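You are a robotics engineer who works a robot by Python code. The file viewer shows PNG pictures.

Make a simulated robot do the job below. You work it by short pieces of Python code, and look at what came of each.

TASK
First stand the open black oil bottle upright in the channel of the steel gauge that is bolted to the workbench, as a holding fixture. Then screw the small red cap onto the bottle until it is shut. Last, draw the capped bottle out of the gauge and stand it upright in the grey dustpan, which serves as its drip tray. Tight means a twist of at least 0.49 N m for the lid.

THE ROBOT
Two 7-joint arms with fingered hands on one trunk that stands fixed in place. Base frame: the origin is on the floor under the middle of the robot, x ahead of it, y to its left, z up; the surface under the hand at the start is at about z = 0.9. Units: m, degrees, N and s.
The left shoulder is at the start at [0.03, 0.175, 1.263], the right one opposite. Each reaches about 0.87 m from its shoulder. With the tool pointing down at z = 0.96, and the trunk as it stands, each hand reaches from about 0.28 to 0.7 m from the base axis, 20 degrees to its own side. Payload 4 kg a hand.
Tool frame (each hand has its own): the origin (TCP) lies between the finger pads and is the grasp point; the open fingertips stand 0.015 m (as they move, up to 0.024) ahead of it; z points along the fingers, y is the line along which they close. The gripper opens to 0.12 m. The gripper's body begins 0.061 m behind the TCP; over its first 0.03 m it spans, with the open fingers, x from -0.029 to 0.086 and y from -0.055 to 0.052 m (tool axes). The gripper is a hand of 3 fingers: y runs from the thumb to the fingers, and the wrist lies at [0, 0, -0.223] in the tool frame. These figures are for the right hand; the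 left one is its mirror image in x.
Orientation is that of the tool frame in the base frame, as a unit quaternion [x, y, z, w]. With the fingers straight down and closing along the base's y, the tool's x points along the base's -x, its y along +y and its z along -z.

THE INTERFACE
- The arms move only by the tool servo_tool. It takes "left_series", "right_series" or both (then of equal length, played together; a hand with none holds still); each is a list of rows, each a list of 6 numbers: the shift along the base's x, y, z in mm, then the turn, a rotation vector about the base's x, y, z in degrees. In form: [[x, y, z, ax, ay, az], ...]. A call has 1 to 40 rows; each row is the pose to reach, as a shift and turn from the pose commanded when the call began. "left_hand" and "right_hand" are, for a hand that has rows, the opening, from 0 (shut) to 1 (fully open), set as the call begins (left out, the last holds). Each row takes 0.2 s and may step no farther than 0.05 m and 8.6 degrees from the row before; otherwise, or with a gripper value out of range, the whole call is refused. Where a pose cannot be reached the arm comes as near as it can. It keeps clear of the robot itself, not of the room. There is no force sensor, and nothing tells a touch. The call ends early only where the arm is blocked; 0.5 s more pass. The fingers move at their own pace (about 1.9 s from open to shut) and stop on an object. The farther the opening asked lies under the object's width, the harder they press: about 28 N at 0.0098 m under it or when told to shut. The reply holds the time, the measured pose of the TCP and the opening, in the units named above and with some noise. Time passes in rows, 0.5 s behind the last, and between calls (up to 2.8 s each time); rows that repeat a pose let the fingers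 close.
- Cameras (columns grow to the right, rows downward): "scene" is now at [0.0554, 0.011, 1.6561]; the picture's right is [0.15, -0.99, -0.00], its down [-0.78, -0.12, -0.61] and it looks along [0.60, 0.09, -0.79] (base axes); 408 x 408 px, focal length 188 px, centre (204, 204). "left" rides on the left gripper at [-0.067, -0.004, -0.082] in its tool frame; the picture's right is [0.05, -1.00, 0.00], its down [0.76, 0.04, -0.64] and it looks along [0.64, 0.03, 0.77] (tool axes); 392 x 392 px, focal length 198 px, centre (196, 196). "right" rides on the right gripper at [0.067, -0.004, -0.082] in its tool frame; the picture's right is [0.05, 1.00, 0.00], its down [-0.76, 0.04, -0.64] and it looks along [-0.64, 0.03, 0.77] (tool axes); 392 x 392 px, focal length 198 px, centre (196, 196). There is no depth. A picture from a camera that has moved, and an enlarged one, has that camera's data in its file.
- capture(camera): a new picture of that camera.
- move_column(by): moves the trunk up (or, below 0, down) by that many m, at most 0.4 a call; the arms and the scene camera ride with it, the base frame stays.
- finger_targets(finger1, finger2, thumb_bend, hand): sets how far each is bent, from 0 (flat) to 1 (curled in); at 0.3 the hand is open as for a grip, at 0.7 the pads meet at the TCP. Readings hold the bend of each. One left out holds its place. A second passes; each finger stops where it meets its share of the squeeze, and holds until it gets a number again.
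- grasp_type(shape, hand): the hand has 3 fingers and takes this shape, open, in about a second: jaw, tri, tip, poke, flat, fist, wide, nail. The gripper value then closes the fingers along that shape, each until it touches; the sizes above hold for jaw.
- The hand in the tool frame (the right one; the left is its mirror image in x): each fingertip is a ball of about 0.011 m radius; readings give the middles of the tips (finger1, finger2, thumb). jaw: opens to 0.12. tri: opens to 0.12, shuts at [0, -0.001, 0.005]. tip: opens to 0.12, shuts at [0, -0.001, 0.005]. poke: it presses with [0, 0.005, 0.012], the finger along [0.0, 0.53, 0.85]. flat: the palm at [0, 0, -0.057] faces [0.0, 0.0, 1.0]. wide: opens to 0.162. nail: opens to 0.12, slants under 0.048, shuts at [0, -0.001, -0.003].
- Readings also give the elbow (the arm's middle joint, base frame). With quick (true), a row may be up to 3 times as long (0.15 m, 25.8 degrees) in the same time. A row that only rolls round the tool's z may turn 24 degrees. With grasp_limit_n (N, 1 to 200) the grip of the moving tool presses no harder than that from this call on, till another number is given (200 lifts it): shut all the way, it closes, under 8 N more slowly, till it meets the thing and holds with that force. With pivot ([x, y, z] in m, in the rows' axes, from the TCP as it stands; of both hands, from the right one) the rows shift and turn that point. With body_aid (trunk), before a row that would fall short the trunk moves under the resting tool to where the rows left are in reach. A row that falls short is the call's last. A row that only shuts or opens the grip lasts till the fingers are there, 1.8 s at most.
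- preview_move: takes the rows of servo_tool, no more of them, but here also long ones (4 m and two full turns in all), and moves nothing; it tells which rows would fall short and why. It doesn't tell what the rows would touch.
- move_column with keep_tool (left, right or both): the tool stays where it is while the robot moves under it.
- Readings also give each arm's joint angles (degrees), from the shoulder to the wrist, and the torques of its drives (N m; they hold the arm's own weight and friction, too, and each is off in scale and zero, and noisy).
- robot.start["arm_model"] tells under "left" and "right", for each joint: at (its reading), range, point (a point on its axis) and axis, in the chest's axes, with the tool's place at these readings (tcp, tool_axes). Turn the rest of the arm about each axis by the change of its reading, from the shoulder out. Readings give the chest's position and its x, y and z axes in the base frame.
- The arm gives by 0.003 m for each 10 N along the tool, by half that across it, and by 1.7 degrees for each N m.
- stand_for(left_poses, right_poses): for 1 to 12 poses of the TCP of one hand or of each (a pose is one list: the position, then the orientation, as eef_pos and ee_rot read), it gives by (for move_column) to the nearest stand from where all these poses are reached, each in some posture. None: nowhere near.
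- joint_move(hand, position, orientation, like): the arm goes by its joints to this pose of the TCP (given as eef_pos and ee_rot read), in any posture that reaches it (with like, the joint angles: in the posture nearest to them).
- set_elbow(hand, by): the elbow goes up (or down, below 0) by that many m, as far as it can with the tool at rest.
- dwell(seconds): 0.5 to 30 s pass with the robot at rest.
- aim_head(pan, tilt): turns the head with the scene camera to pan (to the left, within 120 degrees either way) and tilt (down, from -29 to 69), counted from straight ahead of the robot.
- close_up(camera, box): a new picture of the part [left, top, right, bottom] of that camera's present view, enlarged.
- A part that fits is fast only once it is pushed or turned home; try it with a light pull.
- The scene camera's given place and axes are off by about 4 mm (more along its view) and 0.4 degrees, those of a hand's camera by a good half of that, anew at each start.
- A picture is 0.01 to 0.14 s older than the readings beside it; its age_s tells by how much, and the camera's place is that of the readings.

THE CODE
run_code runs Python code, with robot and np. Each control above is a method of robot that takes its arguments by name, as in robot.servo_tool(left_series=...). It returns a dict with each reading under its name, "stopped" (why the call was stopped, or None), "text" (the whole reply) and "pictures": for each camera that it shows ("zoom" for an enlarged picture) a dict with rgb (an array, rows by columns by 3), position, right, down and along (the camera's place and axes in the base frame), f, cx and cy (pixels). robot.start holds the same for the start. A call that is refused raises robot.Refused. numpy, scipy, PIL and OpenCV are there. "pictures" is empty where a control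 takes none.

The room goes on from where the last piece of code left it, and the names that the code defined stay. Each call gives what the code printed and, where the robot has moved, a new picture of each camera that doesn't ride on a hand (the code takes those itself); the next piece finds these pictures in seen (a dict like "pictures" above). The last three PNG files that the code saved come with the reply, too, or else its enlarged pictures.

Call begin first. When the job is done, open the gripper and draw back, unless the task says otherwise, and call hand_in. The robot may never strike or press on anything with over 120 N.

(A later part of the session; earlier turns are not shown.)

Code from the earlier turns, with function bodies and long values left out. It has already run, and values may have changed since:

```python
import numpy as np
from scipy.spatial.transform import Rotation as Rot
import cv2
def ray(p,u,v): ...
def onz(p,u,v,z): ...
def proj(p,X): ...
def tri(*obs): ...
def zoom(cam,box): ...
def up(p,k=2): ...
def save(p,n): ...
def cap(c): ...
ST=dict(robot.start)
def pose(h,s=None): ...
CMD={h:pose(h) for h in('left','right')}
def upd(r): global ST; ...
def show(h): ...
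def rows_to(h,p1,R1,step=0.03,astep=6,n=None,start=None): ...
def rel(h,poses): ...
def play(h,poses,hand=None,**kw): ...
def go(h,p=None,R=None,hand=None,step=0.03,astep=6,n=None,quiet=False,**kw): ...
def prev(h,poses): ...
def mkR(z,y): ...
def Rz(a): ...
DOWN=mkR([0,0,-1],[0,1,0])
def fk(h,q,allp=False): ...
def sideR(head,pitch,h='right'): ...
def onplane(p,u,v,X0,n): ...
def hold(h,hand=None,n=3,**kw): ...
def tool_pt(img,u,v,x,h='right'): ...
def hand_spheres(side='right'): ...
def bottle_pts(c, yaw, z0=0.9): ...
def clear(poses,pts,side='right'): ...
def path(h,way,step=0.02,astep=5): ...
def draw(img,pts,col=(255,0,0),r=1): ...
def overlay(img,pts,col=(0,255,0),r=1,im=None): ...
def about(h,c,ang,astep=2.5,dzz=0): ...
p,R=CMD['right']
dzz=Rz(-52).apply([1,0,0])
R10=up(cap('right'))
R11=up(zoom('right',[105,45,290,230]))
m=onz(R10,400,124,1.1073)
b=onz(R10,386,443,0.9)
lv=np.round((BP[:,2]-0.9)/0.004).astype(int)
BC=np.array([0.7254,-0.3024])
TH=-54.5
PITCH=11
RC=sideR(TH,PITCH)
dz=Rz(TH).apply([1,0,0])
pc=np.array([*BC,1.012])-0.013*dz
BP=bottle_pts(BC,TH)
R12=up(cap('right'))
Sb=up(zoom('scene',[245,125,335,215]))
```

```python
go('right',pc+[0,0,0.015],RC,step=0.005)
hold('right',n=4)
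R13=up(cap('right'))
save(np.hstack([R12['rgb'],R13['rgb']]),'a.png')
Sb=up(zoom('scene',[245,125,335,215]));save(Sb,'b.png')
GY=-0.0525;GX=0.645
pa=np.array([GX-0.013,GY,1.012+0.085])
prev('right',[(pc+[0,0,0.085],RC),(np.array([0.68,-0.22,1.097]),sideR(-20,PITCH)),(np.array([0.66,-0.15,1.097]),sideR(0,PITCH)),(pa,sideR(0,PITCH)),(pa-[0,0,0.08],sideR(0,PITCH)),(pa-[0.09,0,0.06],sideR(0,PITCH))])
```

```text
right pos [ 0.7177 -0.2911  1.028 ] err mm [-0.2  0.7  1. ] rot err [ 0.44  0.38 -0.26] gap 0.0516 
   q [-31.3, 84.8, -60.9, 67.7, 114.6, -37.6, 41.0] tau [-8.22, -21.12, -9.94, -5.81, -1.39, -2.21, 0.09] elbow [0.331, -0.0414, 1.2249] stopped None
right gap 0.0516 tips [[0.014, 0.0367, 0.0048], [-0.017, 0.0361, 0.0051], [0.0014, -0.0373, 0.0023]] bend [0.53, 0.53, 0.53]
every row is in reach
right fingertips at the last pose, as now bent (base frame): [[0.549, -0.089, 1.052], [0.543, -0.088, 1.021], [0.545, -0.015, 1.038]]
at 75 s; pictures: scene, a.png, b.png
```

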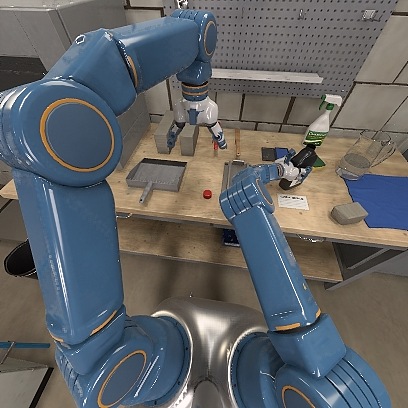

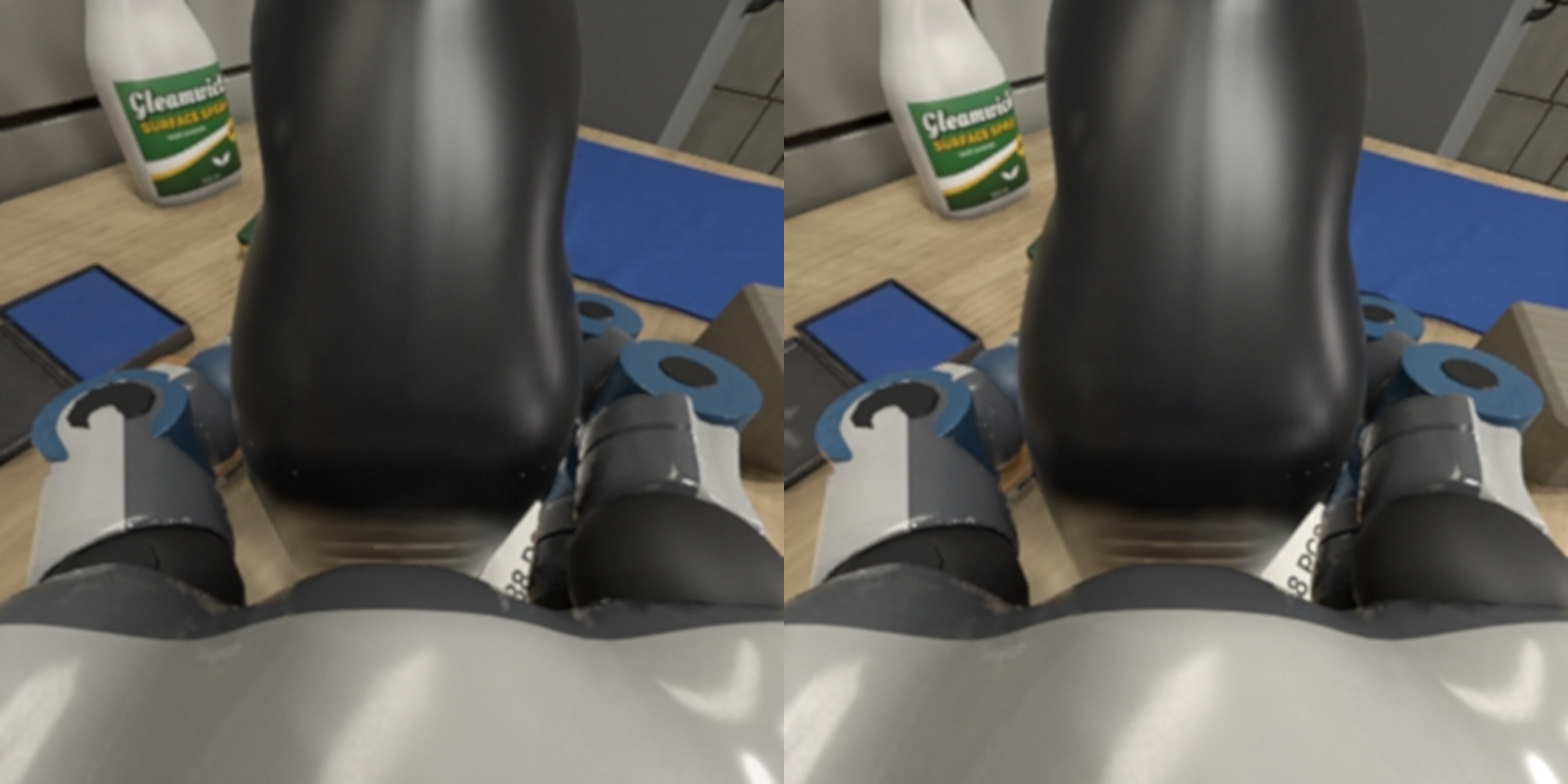

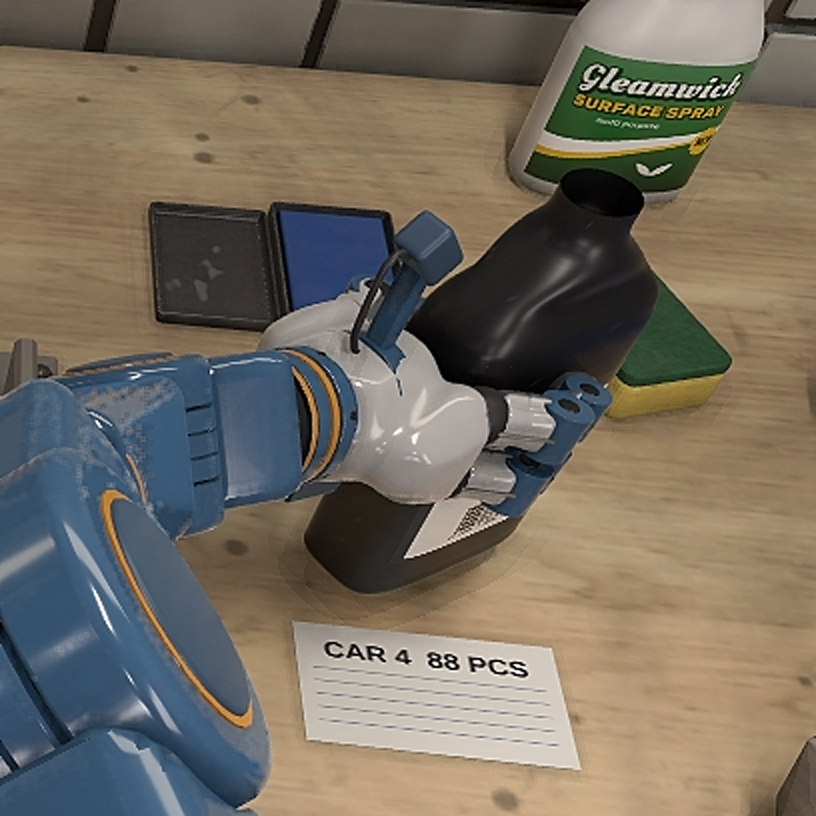

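```python
go('left',[0.45,0.22,1.25],DOWN)
p=CMD['left'][0]
play('left',[(p,Rz(-a)*DOWN) for a in np.arange(15,226,15)]);show('left')
go('left',[0.47,0.19,1.20])
RG0=sideR(0,PITCH)
play('right',path('right',[(pc+[0,0,0.085],RC)],step=0.01))
play('right',path('right',[(np.array([0.68,-0.22,1.097]),sideR(-20,PITCH)),(np.array([0.66,-0.15,1.097]),RG0),(pa,RG0)],step=0.012,astep=2.5));show('right')
print(ST['right_fingertips'])
R13=up(cap('right'));save(R13,'a.png')
L1=up(cap('left'));save(L1,'b.png')
```

```text
left pos [0.4505 0.222  1.2509] err mm [0.5 2.  0.9] rot err [ 0.11  0.   -0.11] gap 0.1194 
   q [-17.2, 14.0, -10.8, 84.0, -17.4, 84.9, 98.6] tau [-4.3, -9.94, 1.69, -6.41, 0.06, 0.24, 0.1] elbow [0.1405, 0.259, 1.4667] stopped None
left pos [0.45   0.2211 1.2525] err mm [0.  1.1 2.5] rot err [-0.06  0.15 -0.13] gap 0.1194 
   q [2.9, 14.3, 14.4, 83.9, -23.1, 86.8, -121.6] tau [-4.14, -11.12, 2.2, -6.16, 0.03, 0.12, 0.08] elbow [0.1465, 0.2787, 1.4582] stopped None
left pos [0.4698 0.1903 1.2015] err mm [-0.2  0.3  1.5] rot err [ 0.02 -0.26  0.18] gap 0.1193 
   q [1.3, 18.9, 14.5, 88.1, -24.8, 79.1, -116.3] tau [-4.0, -11.7, 2.45, -5.97, 0.1, 0.12, 0.02] elbow [0.1704, 0.2734, 1.4521] stopped None
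right pos [ 0.6322 -0.0536  1.0986] err mm [ 0.2 -1.1  1.6] rot err [-0.25  0.2  -0.06] gap 0.0514 
   q [-56.6, 60.6, -52.2, 115.8, 16.8, -46.9, 106.8] tau [-6.2, -15.41, -6.24, -6.47, 0.76, -3.25, 0.03] elbow [0.2208, -0.0035, 1.3783] stopped None
[[0.0145, 0.0359, 0.004], [-0.0151, 0.0363, 0.0037], [0.0014, -0.0373, 0.0023]]
at 90 s; pictures: scene, a.png, b.png
```

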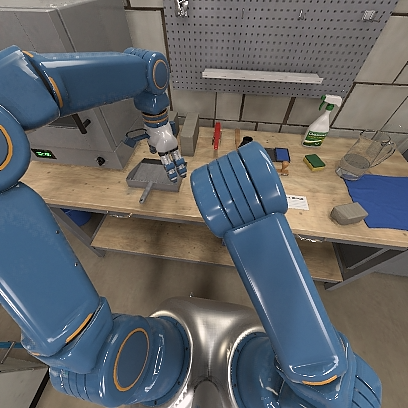

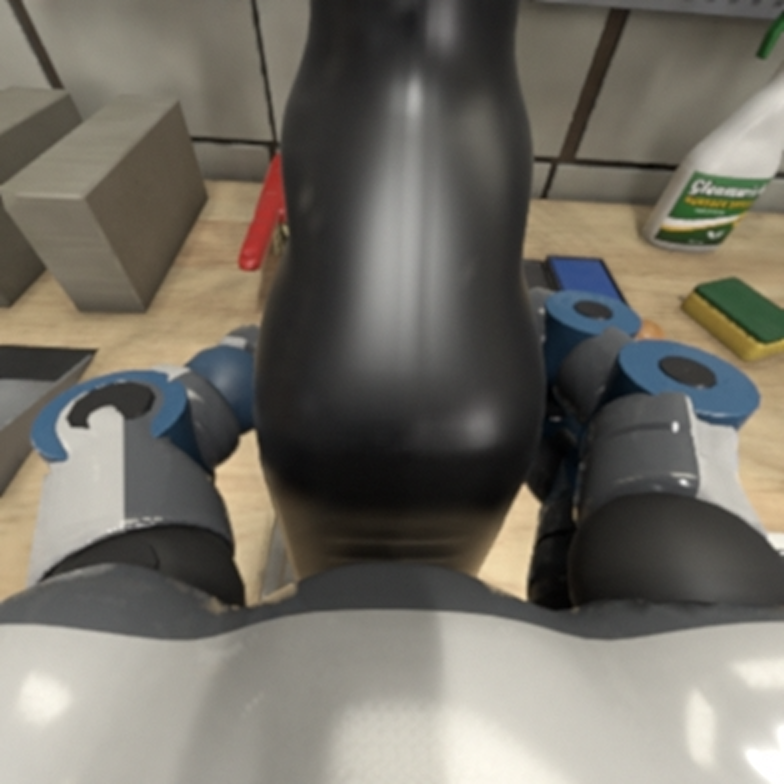

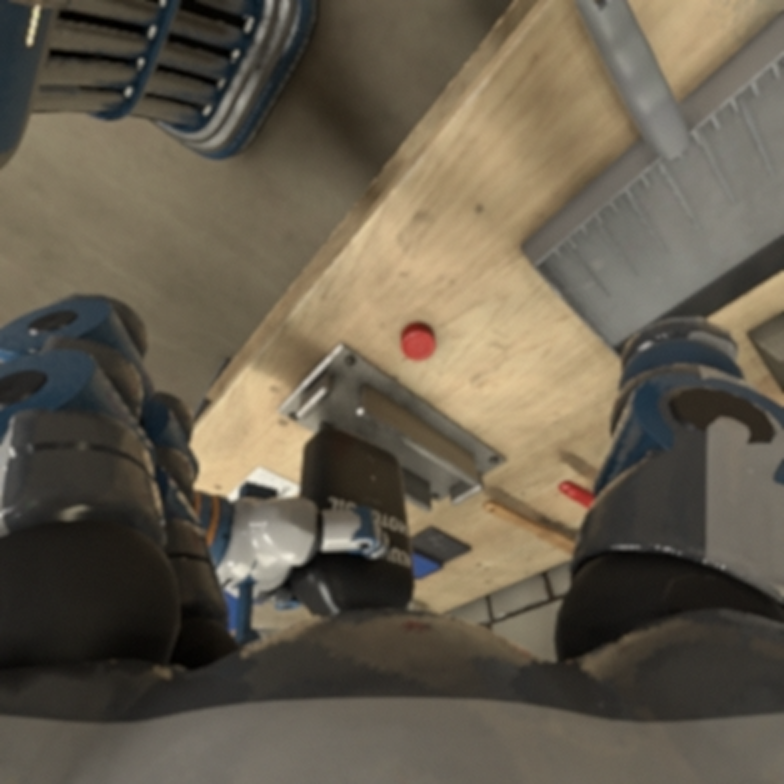

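```python
RL=Rot.from_rotvec(np.radians(25)*np.array([-1,0,0]))*Rz(-255)*DOWN
print(RL.apply([0,0,1]),RL.apply([0.64,0.03,0.77]))
go('left',[0.56,0.19,1.17],RL,step=0.02)
L1=up(cap('left'));save(L1['rgb'][::-1,::-1].copy(),'b.png')
```

```text
[ 2.77555756e-17 -4.22618262e-01 -9.06307787e-01] [ 0.13666641 -0.89272586 -0.43331609]
left pos [0.5594 0.1908 1.1725] err mm [-0.6  0.8  2.5] rot err [ 0.01 -0.27  0.29] gap 0.1193 
   q [16.3, 36.4, 23.5, 65.1, -8.9, 80.4, -160.6] tau [-6.27, -15.81, 3.22, -5.88, 0.46, 0.23, 0.08] elbow [0.2482, 0.3042, 1.3803] stopped None
at 92 s; pictures: scene, b.png
```

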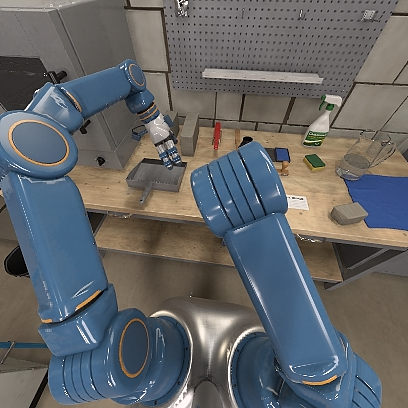

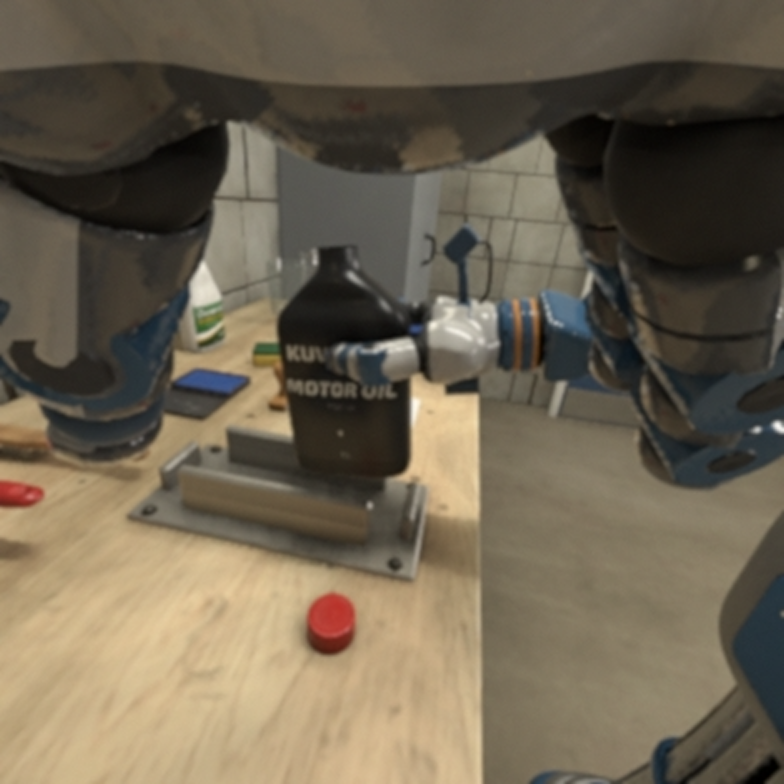

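```python
def flip(p):
    q=dict(p);H,W=p['rgb'].shape[:2];q['rgb']=p['rgb'][::-1,::-1].copy();q['right']=-np.array(p['right']);q['down']=-np.array(p['down']);q['cx']=W-p['cx'];q['cy']=H-p['cy'];return q
L2=flip(up(zoom('left',[150,100,330,280])))
gp=[(0.5673,0.0063,0.909),(0.827,0.0068,0.909),(0.60,-0.0103,0.957),(0.792,-0.0095,0.957),(0.792,-0.0945,0.957),(0.6065,0.0768,0.92)]
save(overlay(L2,gp,r=2),'a.png')
```

```text
at 92 s; pictures: a.png
```

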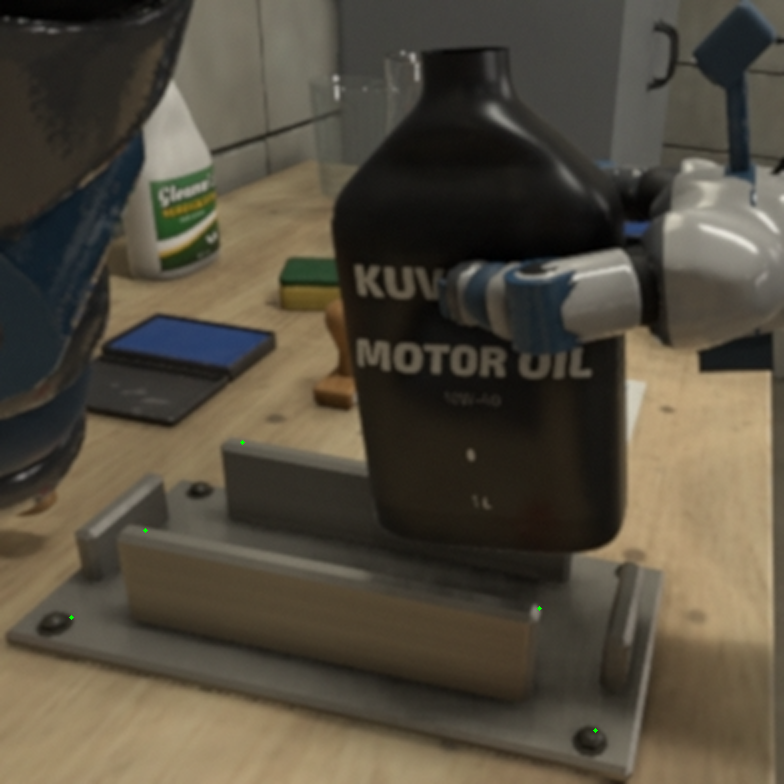

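```python
yc=-0.0536
for n,a,y in [('mouth',(466,50),yc),('base L',(385,533),yc+0.018),('base R',(612,545),yc+0.018),('base mid',(497,548),yc+0.024),('sh L',(333,220),yc),('side L low',(376,515),yc),('side R low',(626,510),yc+0.005),('side R up',(625,350),yc+0.005),('text L',(358,370),yc+0.025),('text R',(591,378),yc+0.025)]:
    print(n,onplane(L2,*a,[0,y,0],[0,1,0]).round(4))
```

```text
mouth [ 0.6541 -0.0536  1.1828]
base L [ 0.6828 -0.0356  0.961 ]
base R [ 0.5733 -0.0356  0.9789]
base mid [ 0.6255 -0.0296  0.9697]
sh L [ 0.7119 -0.0536  1.1074]
side L low [ 0.6951 -0.0536  0.9566]
side R low [ 0.57   -0.0486  0.9902]
side R up [ 0.5791 -0.0486  1.0703]
text L [ 0.6909 -0.0286  1.0504]
text R [ 0.5896 -0.0286  1.0645]
at 92 s; pictures: none, as the robot has not moved
```

```python
RG0=sideR(0,3)
go('right',[0.632,-0.0522,1.097],RG0,astep=2)
print(ST['right_fingertips'])
L2=flip(up(zoom('left',[150,100,330,280])))
BP=bottle_pts([0.64,-0.0525],0,z0=0.975);lv=np.round((BP[:,2]-0.975)/0.004).astype(int)
save(overlay(L2,BP[np.isin(lv,[0,17,34,51])]),'a.png')
save(up(cap('right')),'b.png')
```

```text
right pos [ 0.6319 -0.0534  1.0984] err mm [-0.1 -1.2  1.4] rot err [-0.08  0.24 -0.08] gap 0.0514 
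   q [-56.0, 66.1, -52.1, 116.1, 21.0, -57.9, 109.1] tau [-5.7, -16.19, -7.03, -5.99, 1.0, -3.29, 0.08] elbow [0.2253, 0.012, 1.3555] stopped None
[[0.0145, 0.0359, 0.004], [-0.0151, 0.0363, 0.0037], [0.0014, -0.0373, 0.0023]]
at 94 s; pictures: scene, a.png, b.png
```

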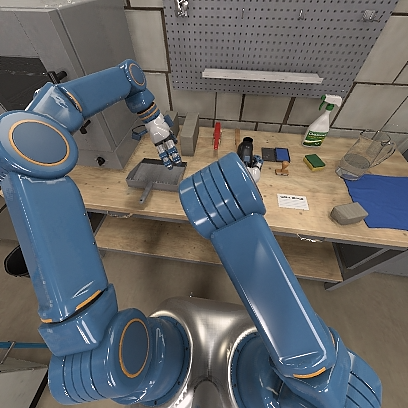

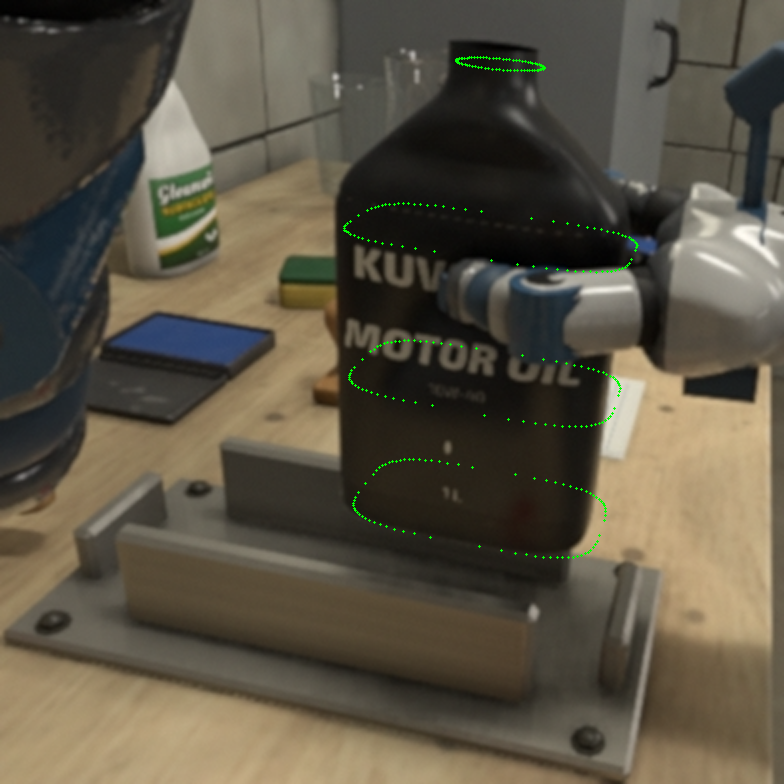

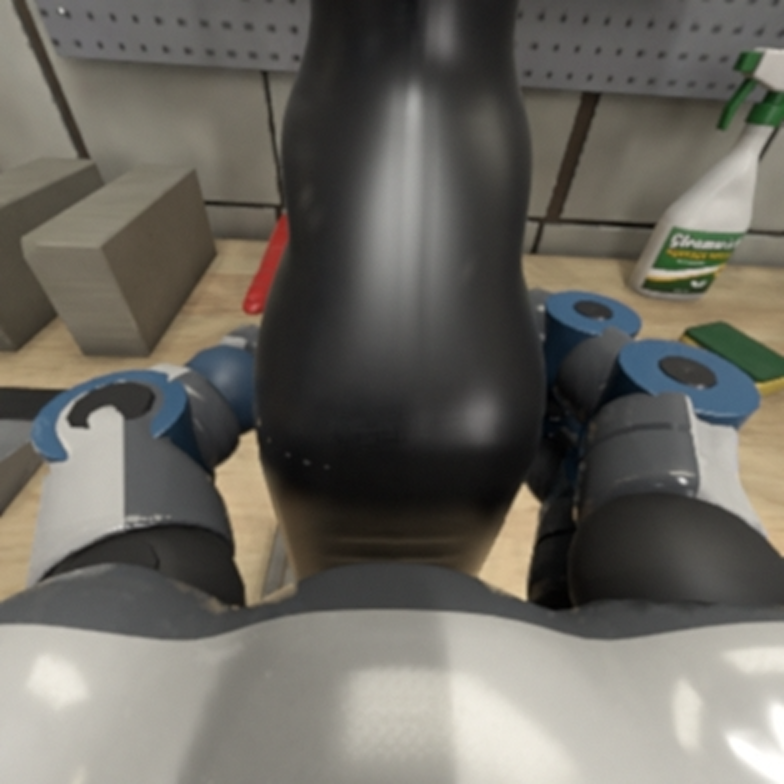

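```python
RG0=sideR(0,3.7)
go('right',[0.6345,-0.052,1.06],RG0,step=0.008)
go('right',[0.6345,-0.052,1.04],RG0,step=0.005)
L2=flip(up(zoom('left',[150,100,330,280])));save(L2,'a.png')
for z in (1.035,1.031,1.028,1.025,1.022,1.019,1.016):
    go('right',[0.6345,-0.052,z],RG0,step=0.002,quiet=True)
    t=ST['right_joint torques'];print(z,ST['right_eef_pos'],t,ST['right_fingertips'][2])
    if t[5]>-1.9: break
L2=flip(up(zoom('left',[150,100,330,280])));save(L2,'b.png')
save(up(cap('right')),'c.png')
```

```text
right pos [ 0.6337 -0.0494  1.0612] err mm [-0.8  2.6  1.2] rot err [-0.08  0.03  0.08] gap 0.0514 
   q [-52.9, 70.5, -49.2, 113.9, 22.8, -60.4, 109.4] tau [-5.82, -17.36, -7.35, -5.67, 0.93, -3.13, 0.04] elbow [0.2457, 0.0172, 1.3288] stopped None
right pos [ 0.6344 -0.0514  1.0413] err mm [-0.1  0.6  1.3] rot err [-0.16  0.03  0.01] gap 0.0514 
   q [-51.6, 73.6, -48.5, 112.8, 23.8, -61.9, 110.5] tau [-6.02, -17.41, -7.35, -5.22, 1.1, -3.06, 0.03] elbow [0.2536, 0.0266, 1.3116] stopped None
1.035 [0.6344, -0.0515, 1.0362] [-6.25, -17.56, -7.35, -5.21, 1.08, -3.22, 0.03] [0.0014, -0.0373, 0.0023]
1.031 [0.6335, -0.0507, 1.0341] [-4.77, -14.68, -5.19, -3.25, 0.44, -1.63, -0.02] [0.0014, -0.0373, 0.0023]
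at 99 s; pictures: scene, a.png, b.png, c.png
```

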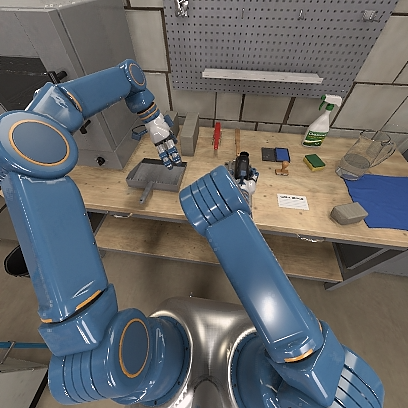

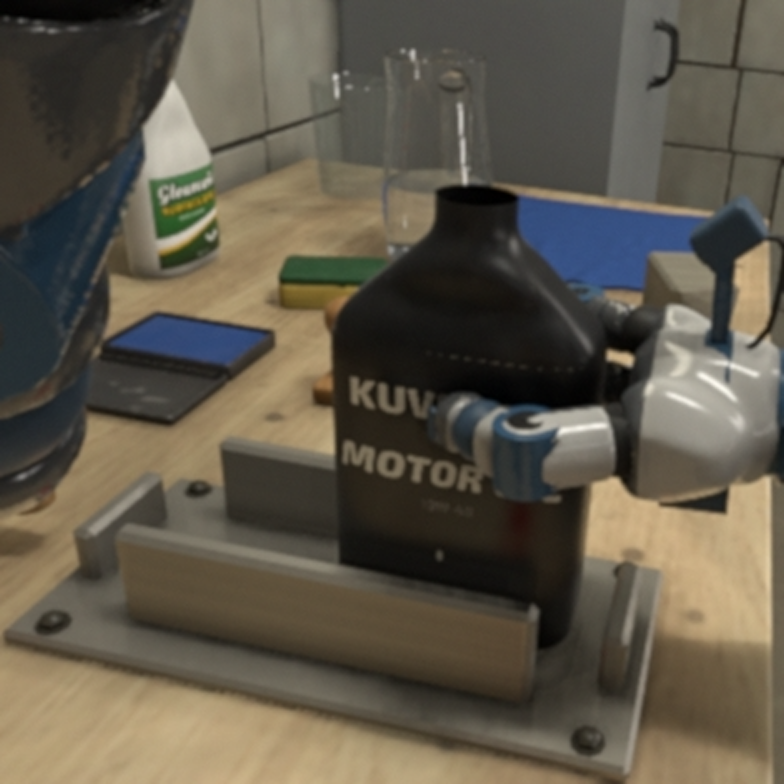

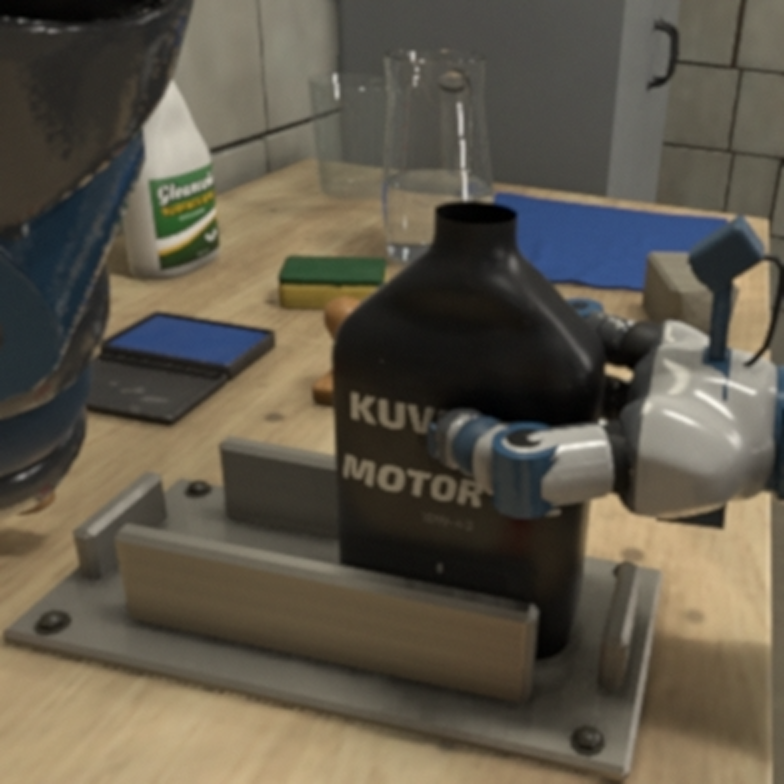

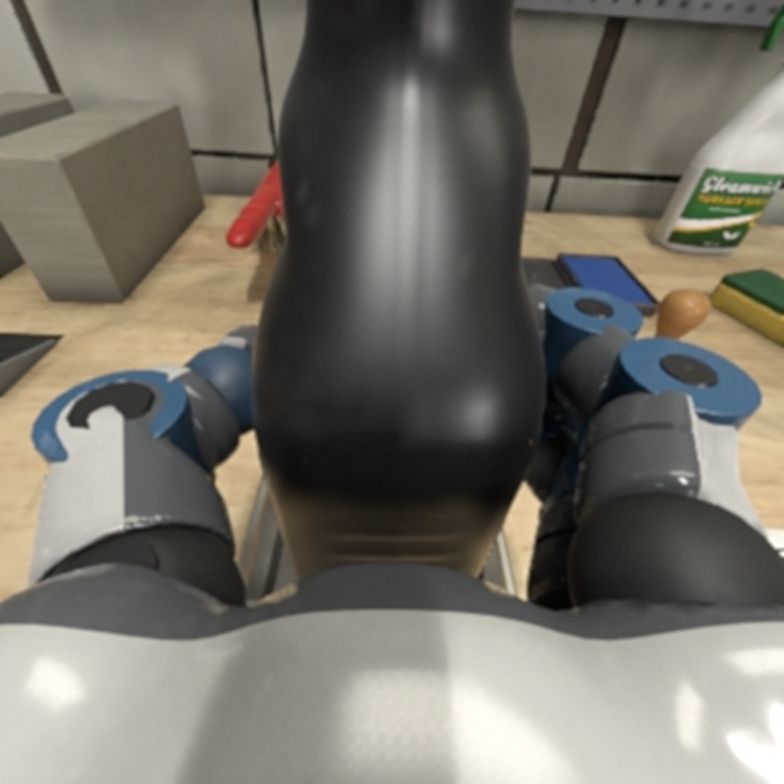

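```python
print(onplane(L2,476,212,[0,-0.051,0],[0,1,0]))
hold('right',0.47,n=4)
hold('right',0.9,n=4)
L2=flip(up(zoom('left',[150,100,330,280])));save(L2,'a.png')
p=CMD['right'][0]
go('right',p+[-0.03,0,0.004],RG0,step=0.01)
go('right',p+[-0.09,0,0.03],sideR(0,15),step=0.015)
go('right',[0.54,-0.052,1.15],sideR(0,25),step=0.02,hand=1.0)
R14=up(cap('right'));save(R14,'b.png')
```

```text
[ 0.64678535 -0.051       1.12019598]
right gap 0.0566 tips [[0.0164, 0.0394, 0.0047], [-0.0142, 0.0396, 0.0055], [-0.0001, -0.0401, 0.0031]] bend [0.51, 0.51, 0.51]
right gap 0.1075 tips [[0.0147, 0.0636, 0.0049], [-0.0155, 0.0648, 0.0049], [-0.0005, -0.0661, 0.0031]] bend [0.34, 0.34, 0.35]
right pos [ 0.6056 -0.0504  1.0365] err mm [1.1 1.6 1.5] rot err [0.08 0.27 0.08] gap 0.1075 
   q [-53.8, 73.3, -47.5, 118.6, 25.0, -65.6, 111.6] tau [-4.32, -13.47, -4.73, -2.49, 0.55, -1.13, -0.01] elbow [0.2459, 0.0323, 1.3183] stopped None
right pos [ 0.5448 -0.0506  1.0637] err mm [0.3 1.4 2.7] rot err [ 0.16 -0.05 -0.02] gap 0.1075 
   q [-62.5, 59.2, -49.6, 132.1, 19.8, -55.3, 108.7] tau [-3.19, -10.48, -3.81, -3.01, 0.41, -1.22, 0.03] elbow [0.1889, 0.0098, 1.3886] stopped None
right pos [ 0.5396 -0.0503  1.1521] err mm [-0.4  1.7  2.1] rot err [0.07 0.   0.32] gap 0.119 
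   q [-76.1, 41.1, -62.5, 129.0, 18.1, -25.7, 96.2] tau [-3.28, -6.64, -3.35, -4.86, 0.15, -1.13, -0.02] elbow [0.1188, -0.054, 1.4618] stopped None
at 106 s; pictures: scene, a.png, b.png
```

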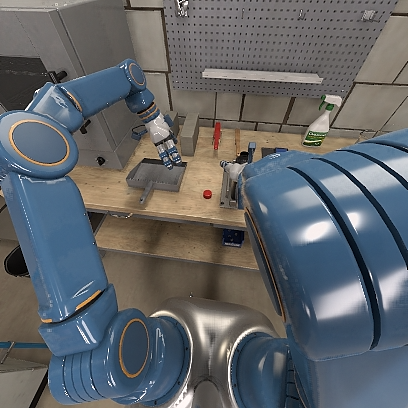

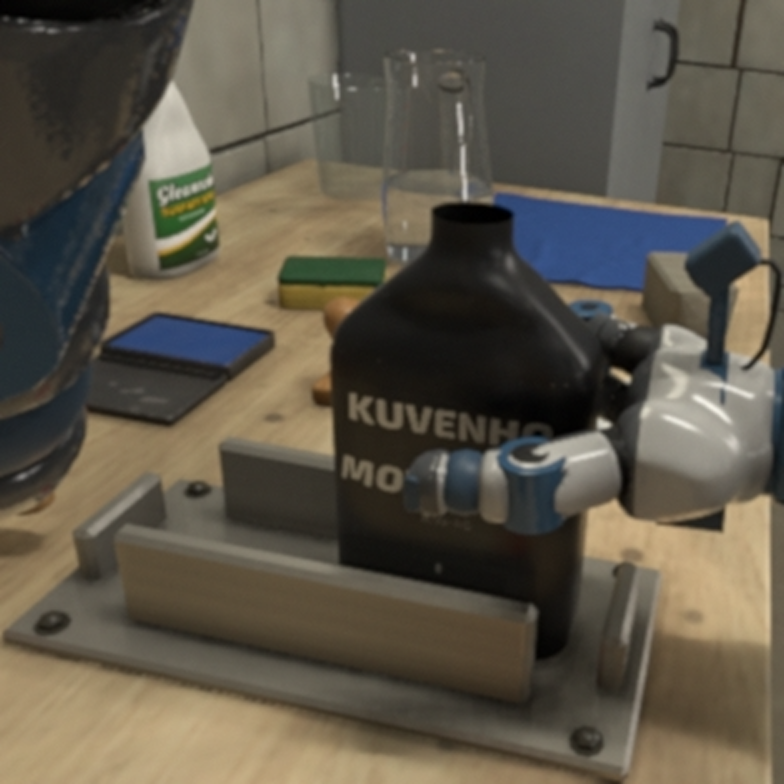

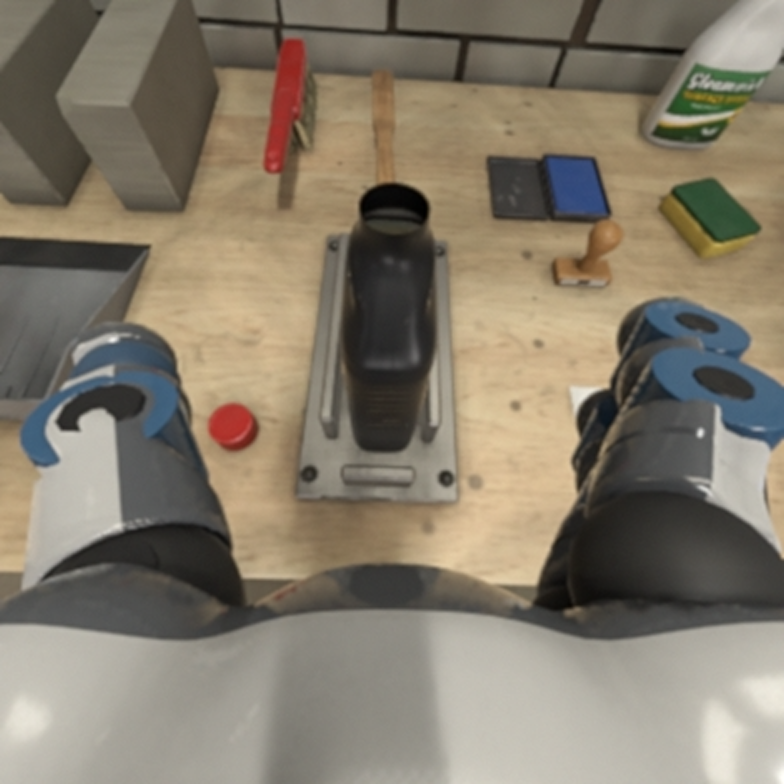

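```python
Rm=up(zoom('right',[164,72,230,138]))
Rc=up(zoom('right',[84,180,150,246]))
Lm=flip(up(zoom('left',[190,228,256,294])))
Lc=flip(up(zoom('left',[193,48,259,114])))
save(np.hstack([Rm['rgb'],Rc['rgb']]),'a.png');save(np.hstack([Lm['rgb'],Lc['rgb']]),'b.png')
```

```text
at 106 s; pictures: a.png, b.png
```

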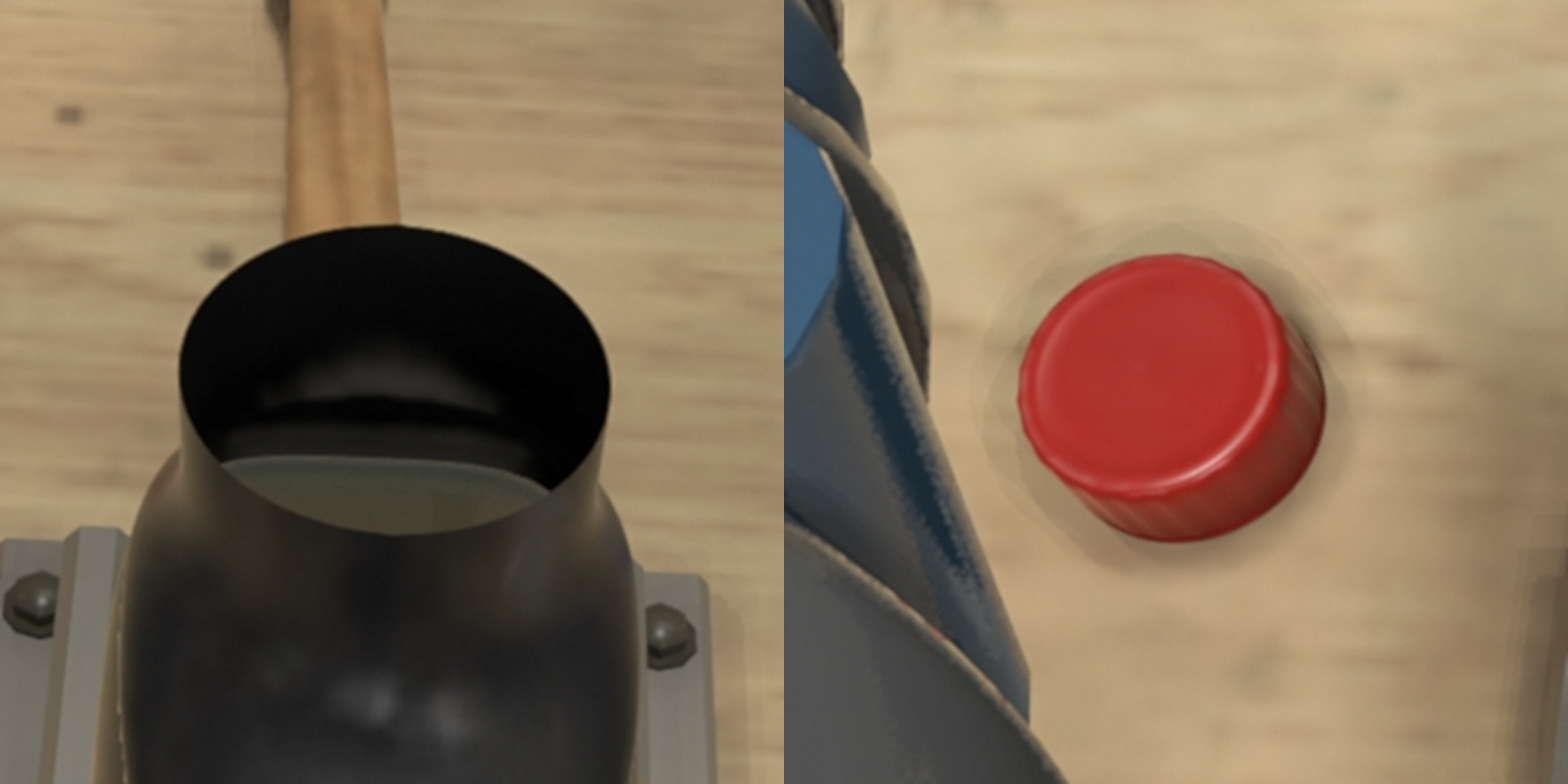

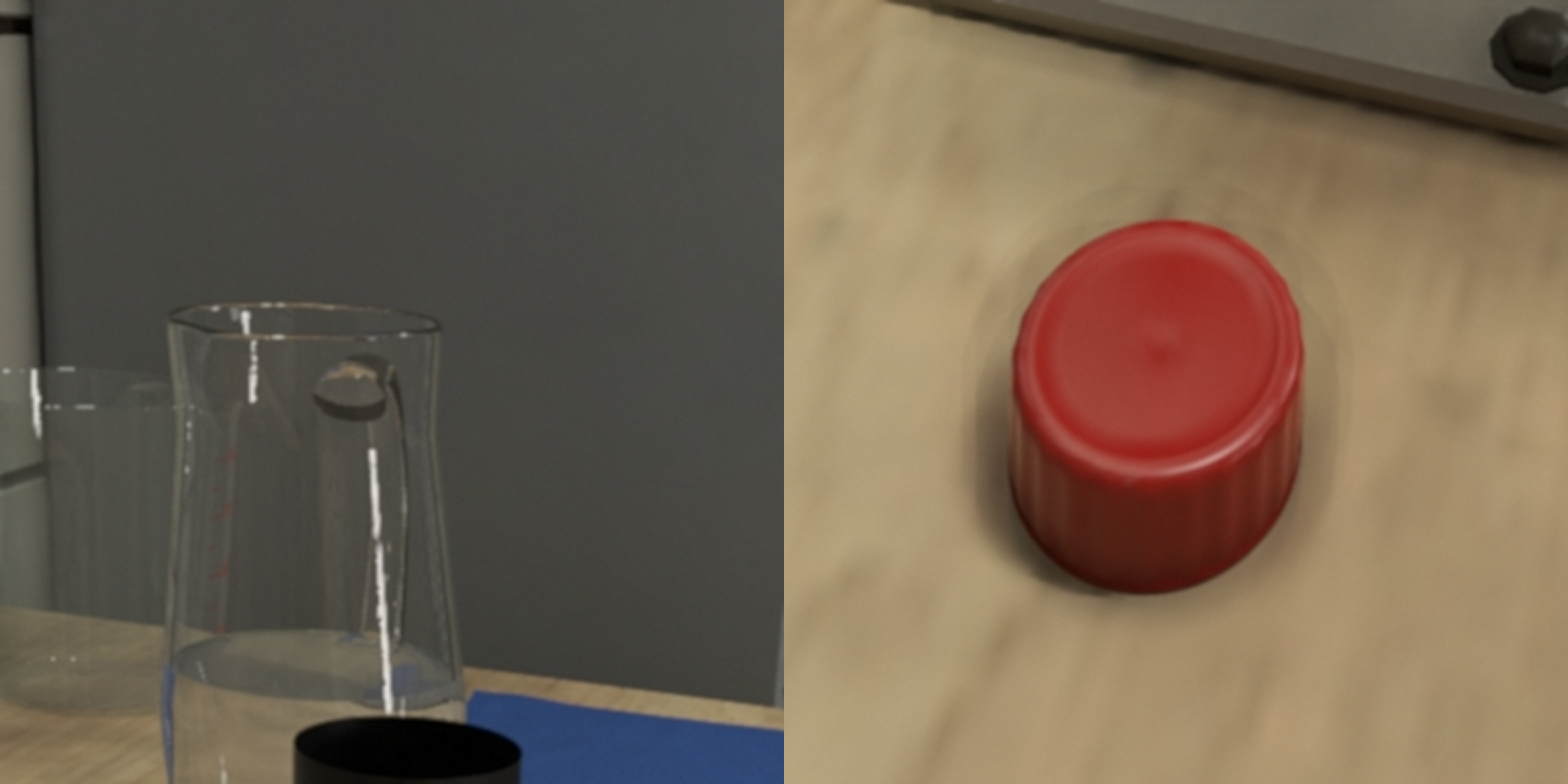

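```python
from scipy.optimize import least_squares
def fitcirc(obs,x0,fixr=None,fixz=None):
    def res(x):
        r=[]
        z=x[2] if fixz is None else fixz; rr=x[3] if fixr is None else fixr
        for img,pts in obs:
            for a in pts:
                X=onz(img,*a,z);r.append(np.hypot(X[0]-x[0],X[1]-x[1])-rr)
        return np.array(r)*1000
    s=least_squares(res,x0);return s.x.round(4),np.abs(s.fun).max().round(2)
mR=[(180,372),(610,388),(395,225),(398,536),(222,464),(551,492),(287,242),(540,276)]
mL=[(295,742),(522,754),(405,717),(412,775)]
print('mouth',fitcirc([(Rm,mR),(Lm,mL)],[0.647,-0.052,1.12,0.0167]))
print('mouth R only',fitcirc([(Rm,mR)],[0.647,-0.052,1.12,0.0167],fixr=0.0167))
print(tri((Rm,395,379),(Lm,408,746)))
print('cap top',tri((Rc,1154-784,373),(Lc,1161-784,346)))
cR=[(1019-784,390),(1165-784,254),(1289-784,355),(1135-784,499),(1050-784,470),(1245-784,275)]
cL=[(1013-784,360),(1304-784,350),(1170-784,220),(1150-784,485)]
print('cap top',fitcirc([(Rc,cR),(Lc,cL)],[0.606,0.077,0.92,0.018]))
cRb=[(1325-784,405),(1180-784,543),(1290-784,490),(1115-784,530)]
cLb=[(1010-784,480),(1150-784,595),(1300-784,470),(1060-784,565),(1250-784,560)]
print('cap bot',fitcirc([(Rc,cRb),(Lc,cLb)],[0.606,0.077,0.90,0.018]))
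```

```text
mouth (array([ 0.6458, -0.0503,  1.121 ,  0.0164]), np.float64(3.42))
mouth R only (array([ 0.6473, -0.0503,  1.1186,  0.0167]), np.float64(0.22))
(array([ 0.64804006, -0.05033864,  1.11961377]), [0.001579777157530556, 0.0015797771575305178])
cap top (array([0.61091306, 0.08106618, 0.91707675]), [0.00033642817342859754, 0.00033642817342869073])
cap top (array([0.611 , 0.081 , 0.9169, 0.0193]), np.float64(0.57))
cap bot (array([0.6108, 0.0818, 0.8962, 0.0198]), np.float64(0.93))
at 106 s; pictures: none, as the robot has not moved
```

```python
go('left',[0.55,0.33,1.17],step=0.025)
go('right',[0.52,-0.06,1.19],sideR(0,45),step=0.025)
go('right',[0.50,-0.06,1.19],sideR(0,90),step=0.025)
p=CMD['right'][0];R0=CMD['right'][1]
play('right',[(p,Rz(a)*R0) for a in np.arange(15,181,15)]);show('right')
prev('right',[(np.array([0.55,0.075,1.15]),DOWN),(np.array([0.611,0.081,0.98]),DOWN),(np.array([0.611,0.081,0.915]),DOWN)])
```

```text
left pos [0.5484 0.3326 1.1712] err mm [-1.6  2.6  1.2] rot err [ 0.06 -0.02  0.23] gap 0.1193 
   q [30.8, 41.3, 30.9, 48.8, -15.0, 94.5, -172.5] tau [-6.26, -18.42, 2.73, -5.01, 0.48, 0.16, 0.1] elbow [0.2489, 0.3563, 1.3407] stopped None
right pos [ 0.5209 -0.0603  1.1911] err mm [ 0.9 -0.3  1.1] rot err [0.   0.33 0.  ] gap 0.1191 
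   q [-85.5, 37.1, -76.7, 116.6, 18.6, 14.4, 90.5] tau [-2.2, -5.18, -3.14, -5.96, 0.01, -0.86, 0.02] elbow [0.0805, -0.0742, 1.4763] stopped None
right pos [ 0.5007 -0.059   1.1921] err mm [0.7 1.  2.1] rot err [-0.11  0.34 -0.23] gap 0.1191 
   q [-57.0, 45.5, -61.9, 76.9, 19.2, 80.0, 90.2] tau [-4.1, -10.47, -2.6, -5.4, 0.12, -0.01, 0.0] elbow [0.1941, -0.0702, 1.4372] stopped None
right pos [ 0.5    -0.0604  1.1919] err mm [ 0.  -0.4  1.9] rot err [-0.   -0.23  0.23] gap 0.1191 
   q [-35.4, 33.0, -20.0, 77.5, -8.6, 77.3, -70.1] tau [-4.58, -11.01, 0.44, -5.73, 0.1, -0.07, 0.1] elbow [0.2065, -0.1614, 1.4477] stopped None
every row is in reach
right fingertips at the last pose, as now bent (base frame): [[0.596, 0.152, 0.912], [0.626, 0.151, 0.912], [0.611, 0.009, 0.914]]
at 114 s; pictures: scene
```

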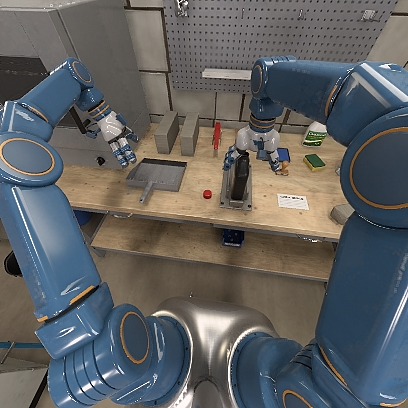

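```python
RCAP=Rz(-90)*DOWN
go('right',[0.53,0.07,1.17],RCAP,step=0.025,hand=0.62)
go('right',[0.59,0.085,1.06],RCAP,step=0.025)
go('right',[0.610,0.081,0.975],RCAP,step=0.02)
Rc2=up(cap('right'));save(Rc2,'a.png')
L3=flip(up(cap('left')));save(L3,'b.png')
```

```text
right pos [0.5305 0.0704 1.1711] err mm [0.5 0.4 1.1] rot err [-0.16  0.16 -0.08] gap 0.076 
   q [-47.0, 55.4, -35.8, 53.9, 10.3, 85.1, 21.1] tau [-4.86, -15.76, -1.47, -5.25, 0.04, -0.17, -0.01] elbow [0.2457, -0.0455, 1.386] stopped None
right pos [0.5899 0.0865 1.0613] err mm [-0.1  1.5  1.3] rot err [-0.08  0.08  0.08] gap 0.076 
   q [-36.8, 72.1, -32.2, 38.1, 12.2, 81.9, 20.7] tau [-6.05, -18.87, -1.47, -5.46, 0.1, -0.13, 0.01] elbow [0.3047, -0.0295, 1.295] stopped None
right pos [0.6107 0.0805 0.9776] err mm [ 0.7 -0.5  2.6] rot err [-0.08  0.08  0.08] gap 0.076 
   q [-31.4, 81.6, -30.7, 32.0, 12.4, 77.1, 20.2] tau [-6.2, -19.71, -1.34, -5.37, 0.1, -0.13, 0.05] elbow [0.3244, -0.0342, 1.2332] stopped None
at 121 s; pictures: scene, a.png, b.png
```

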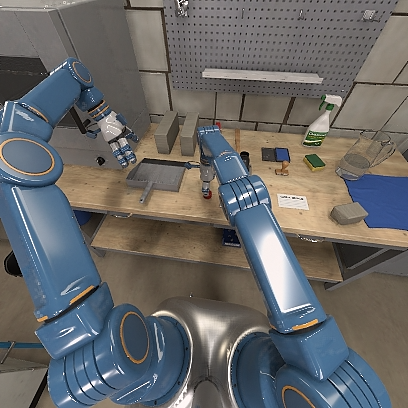

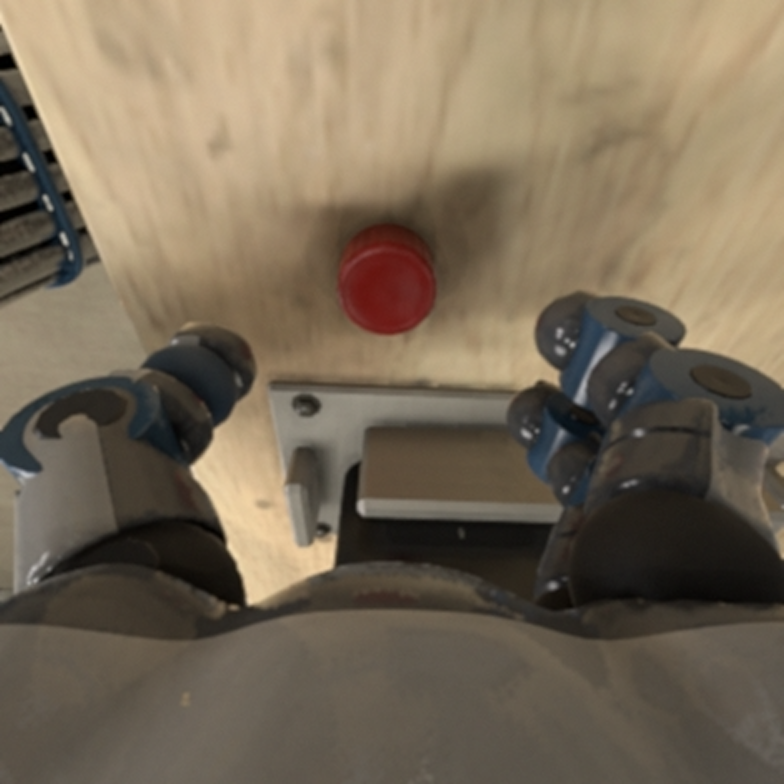

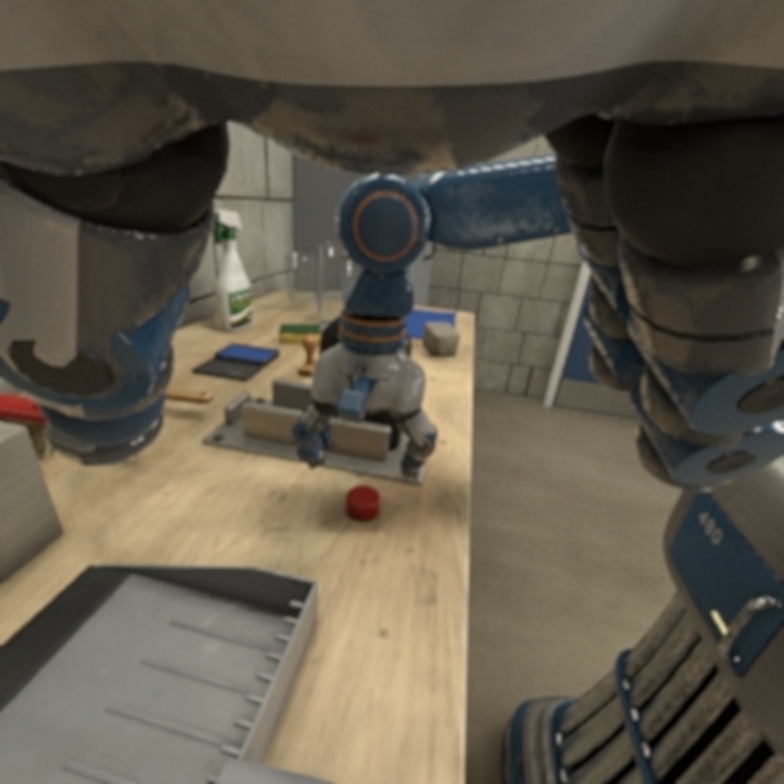

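```python
Rc3=up(zoom('right',[154,100,234,180]));save(Rc3,'a.png')
p,R=pose('right')
tips=[p+R.apply(t) for t in ST['right_fingertips']]
im=Rc2['rgb'].copy()
for t in tips:
    u,v=proj(Rc2,t);rr=0.011*Rc2['f']/np.linalg.norm(t-Rc2['position'])
    cv2.circle(im,(int(u),int(v)),int(rr),(0,255,0),1)
save(im,'b.png')
```

```text
at 121 s; pictures: a.png, b.png
```

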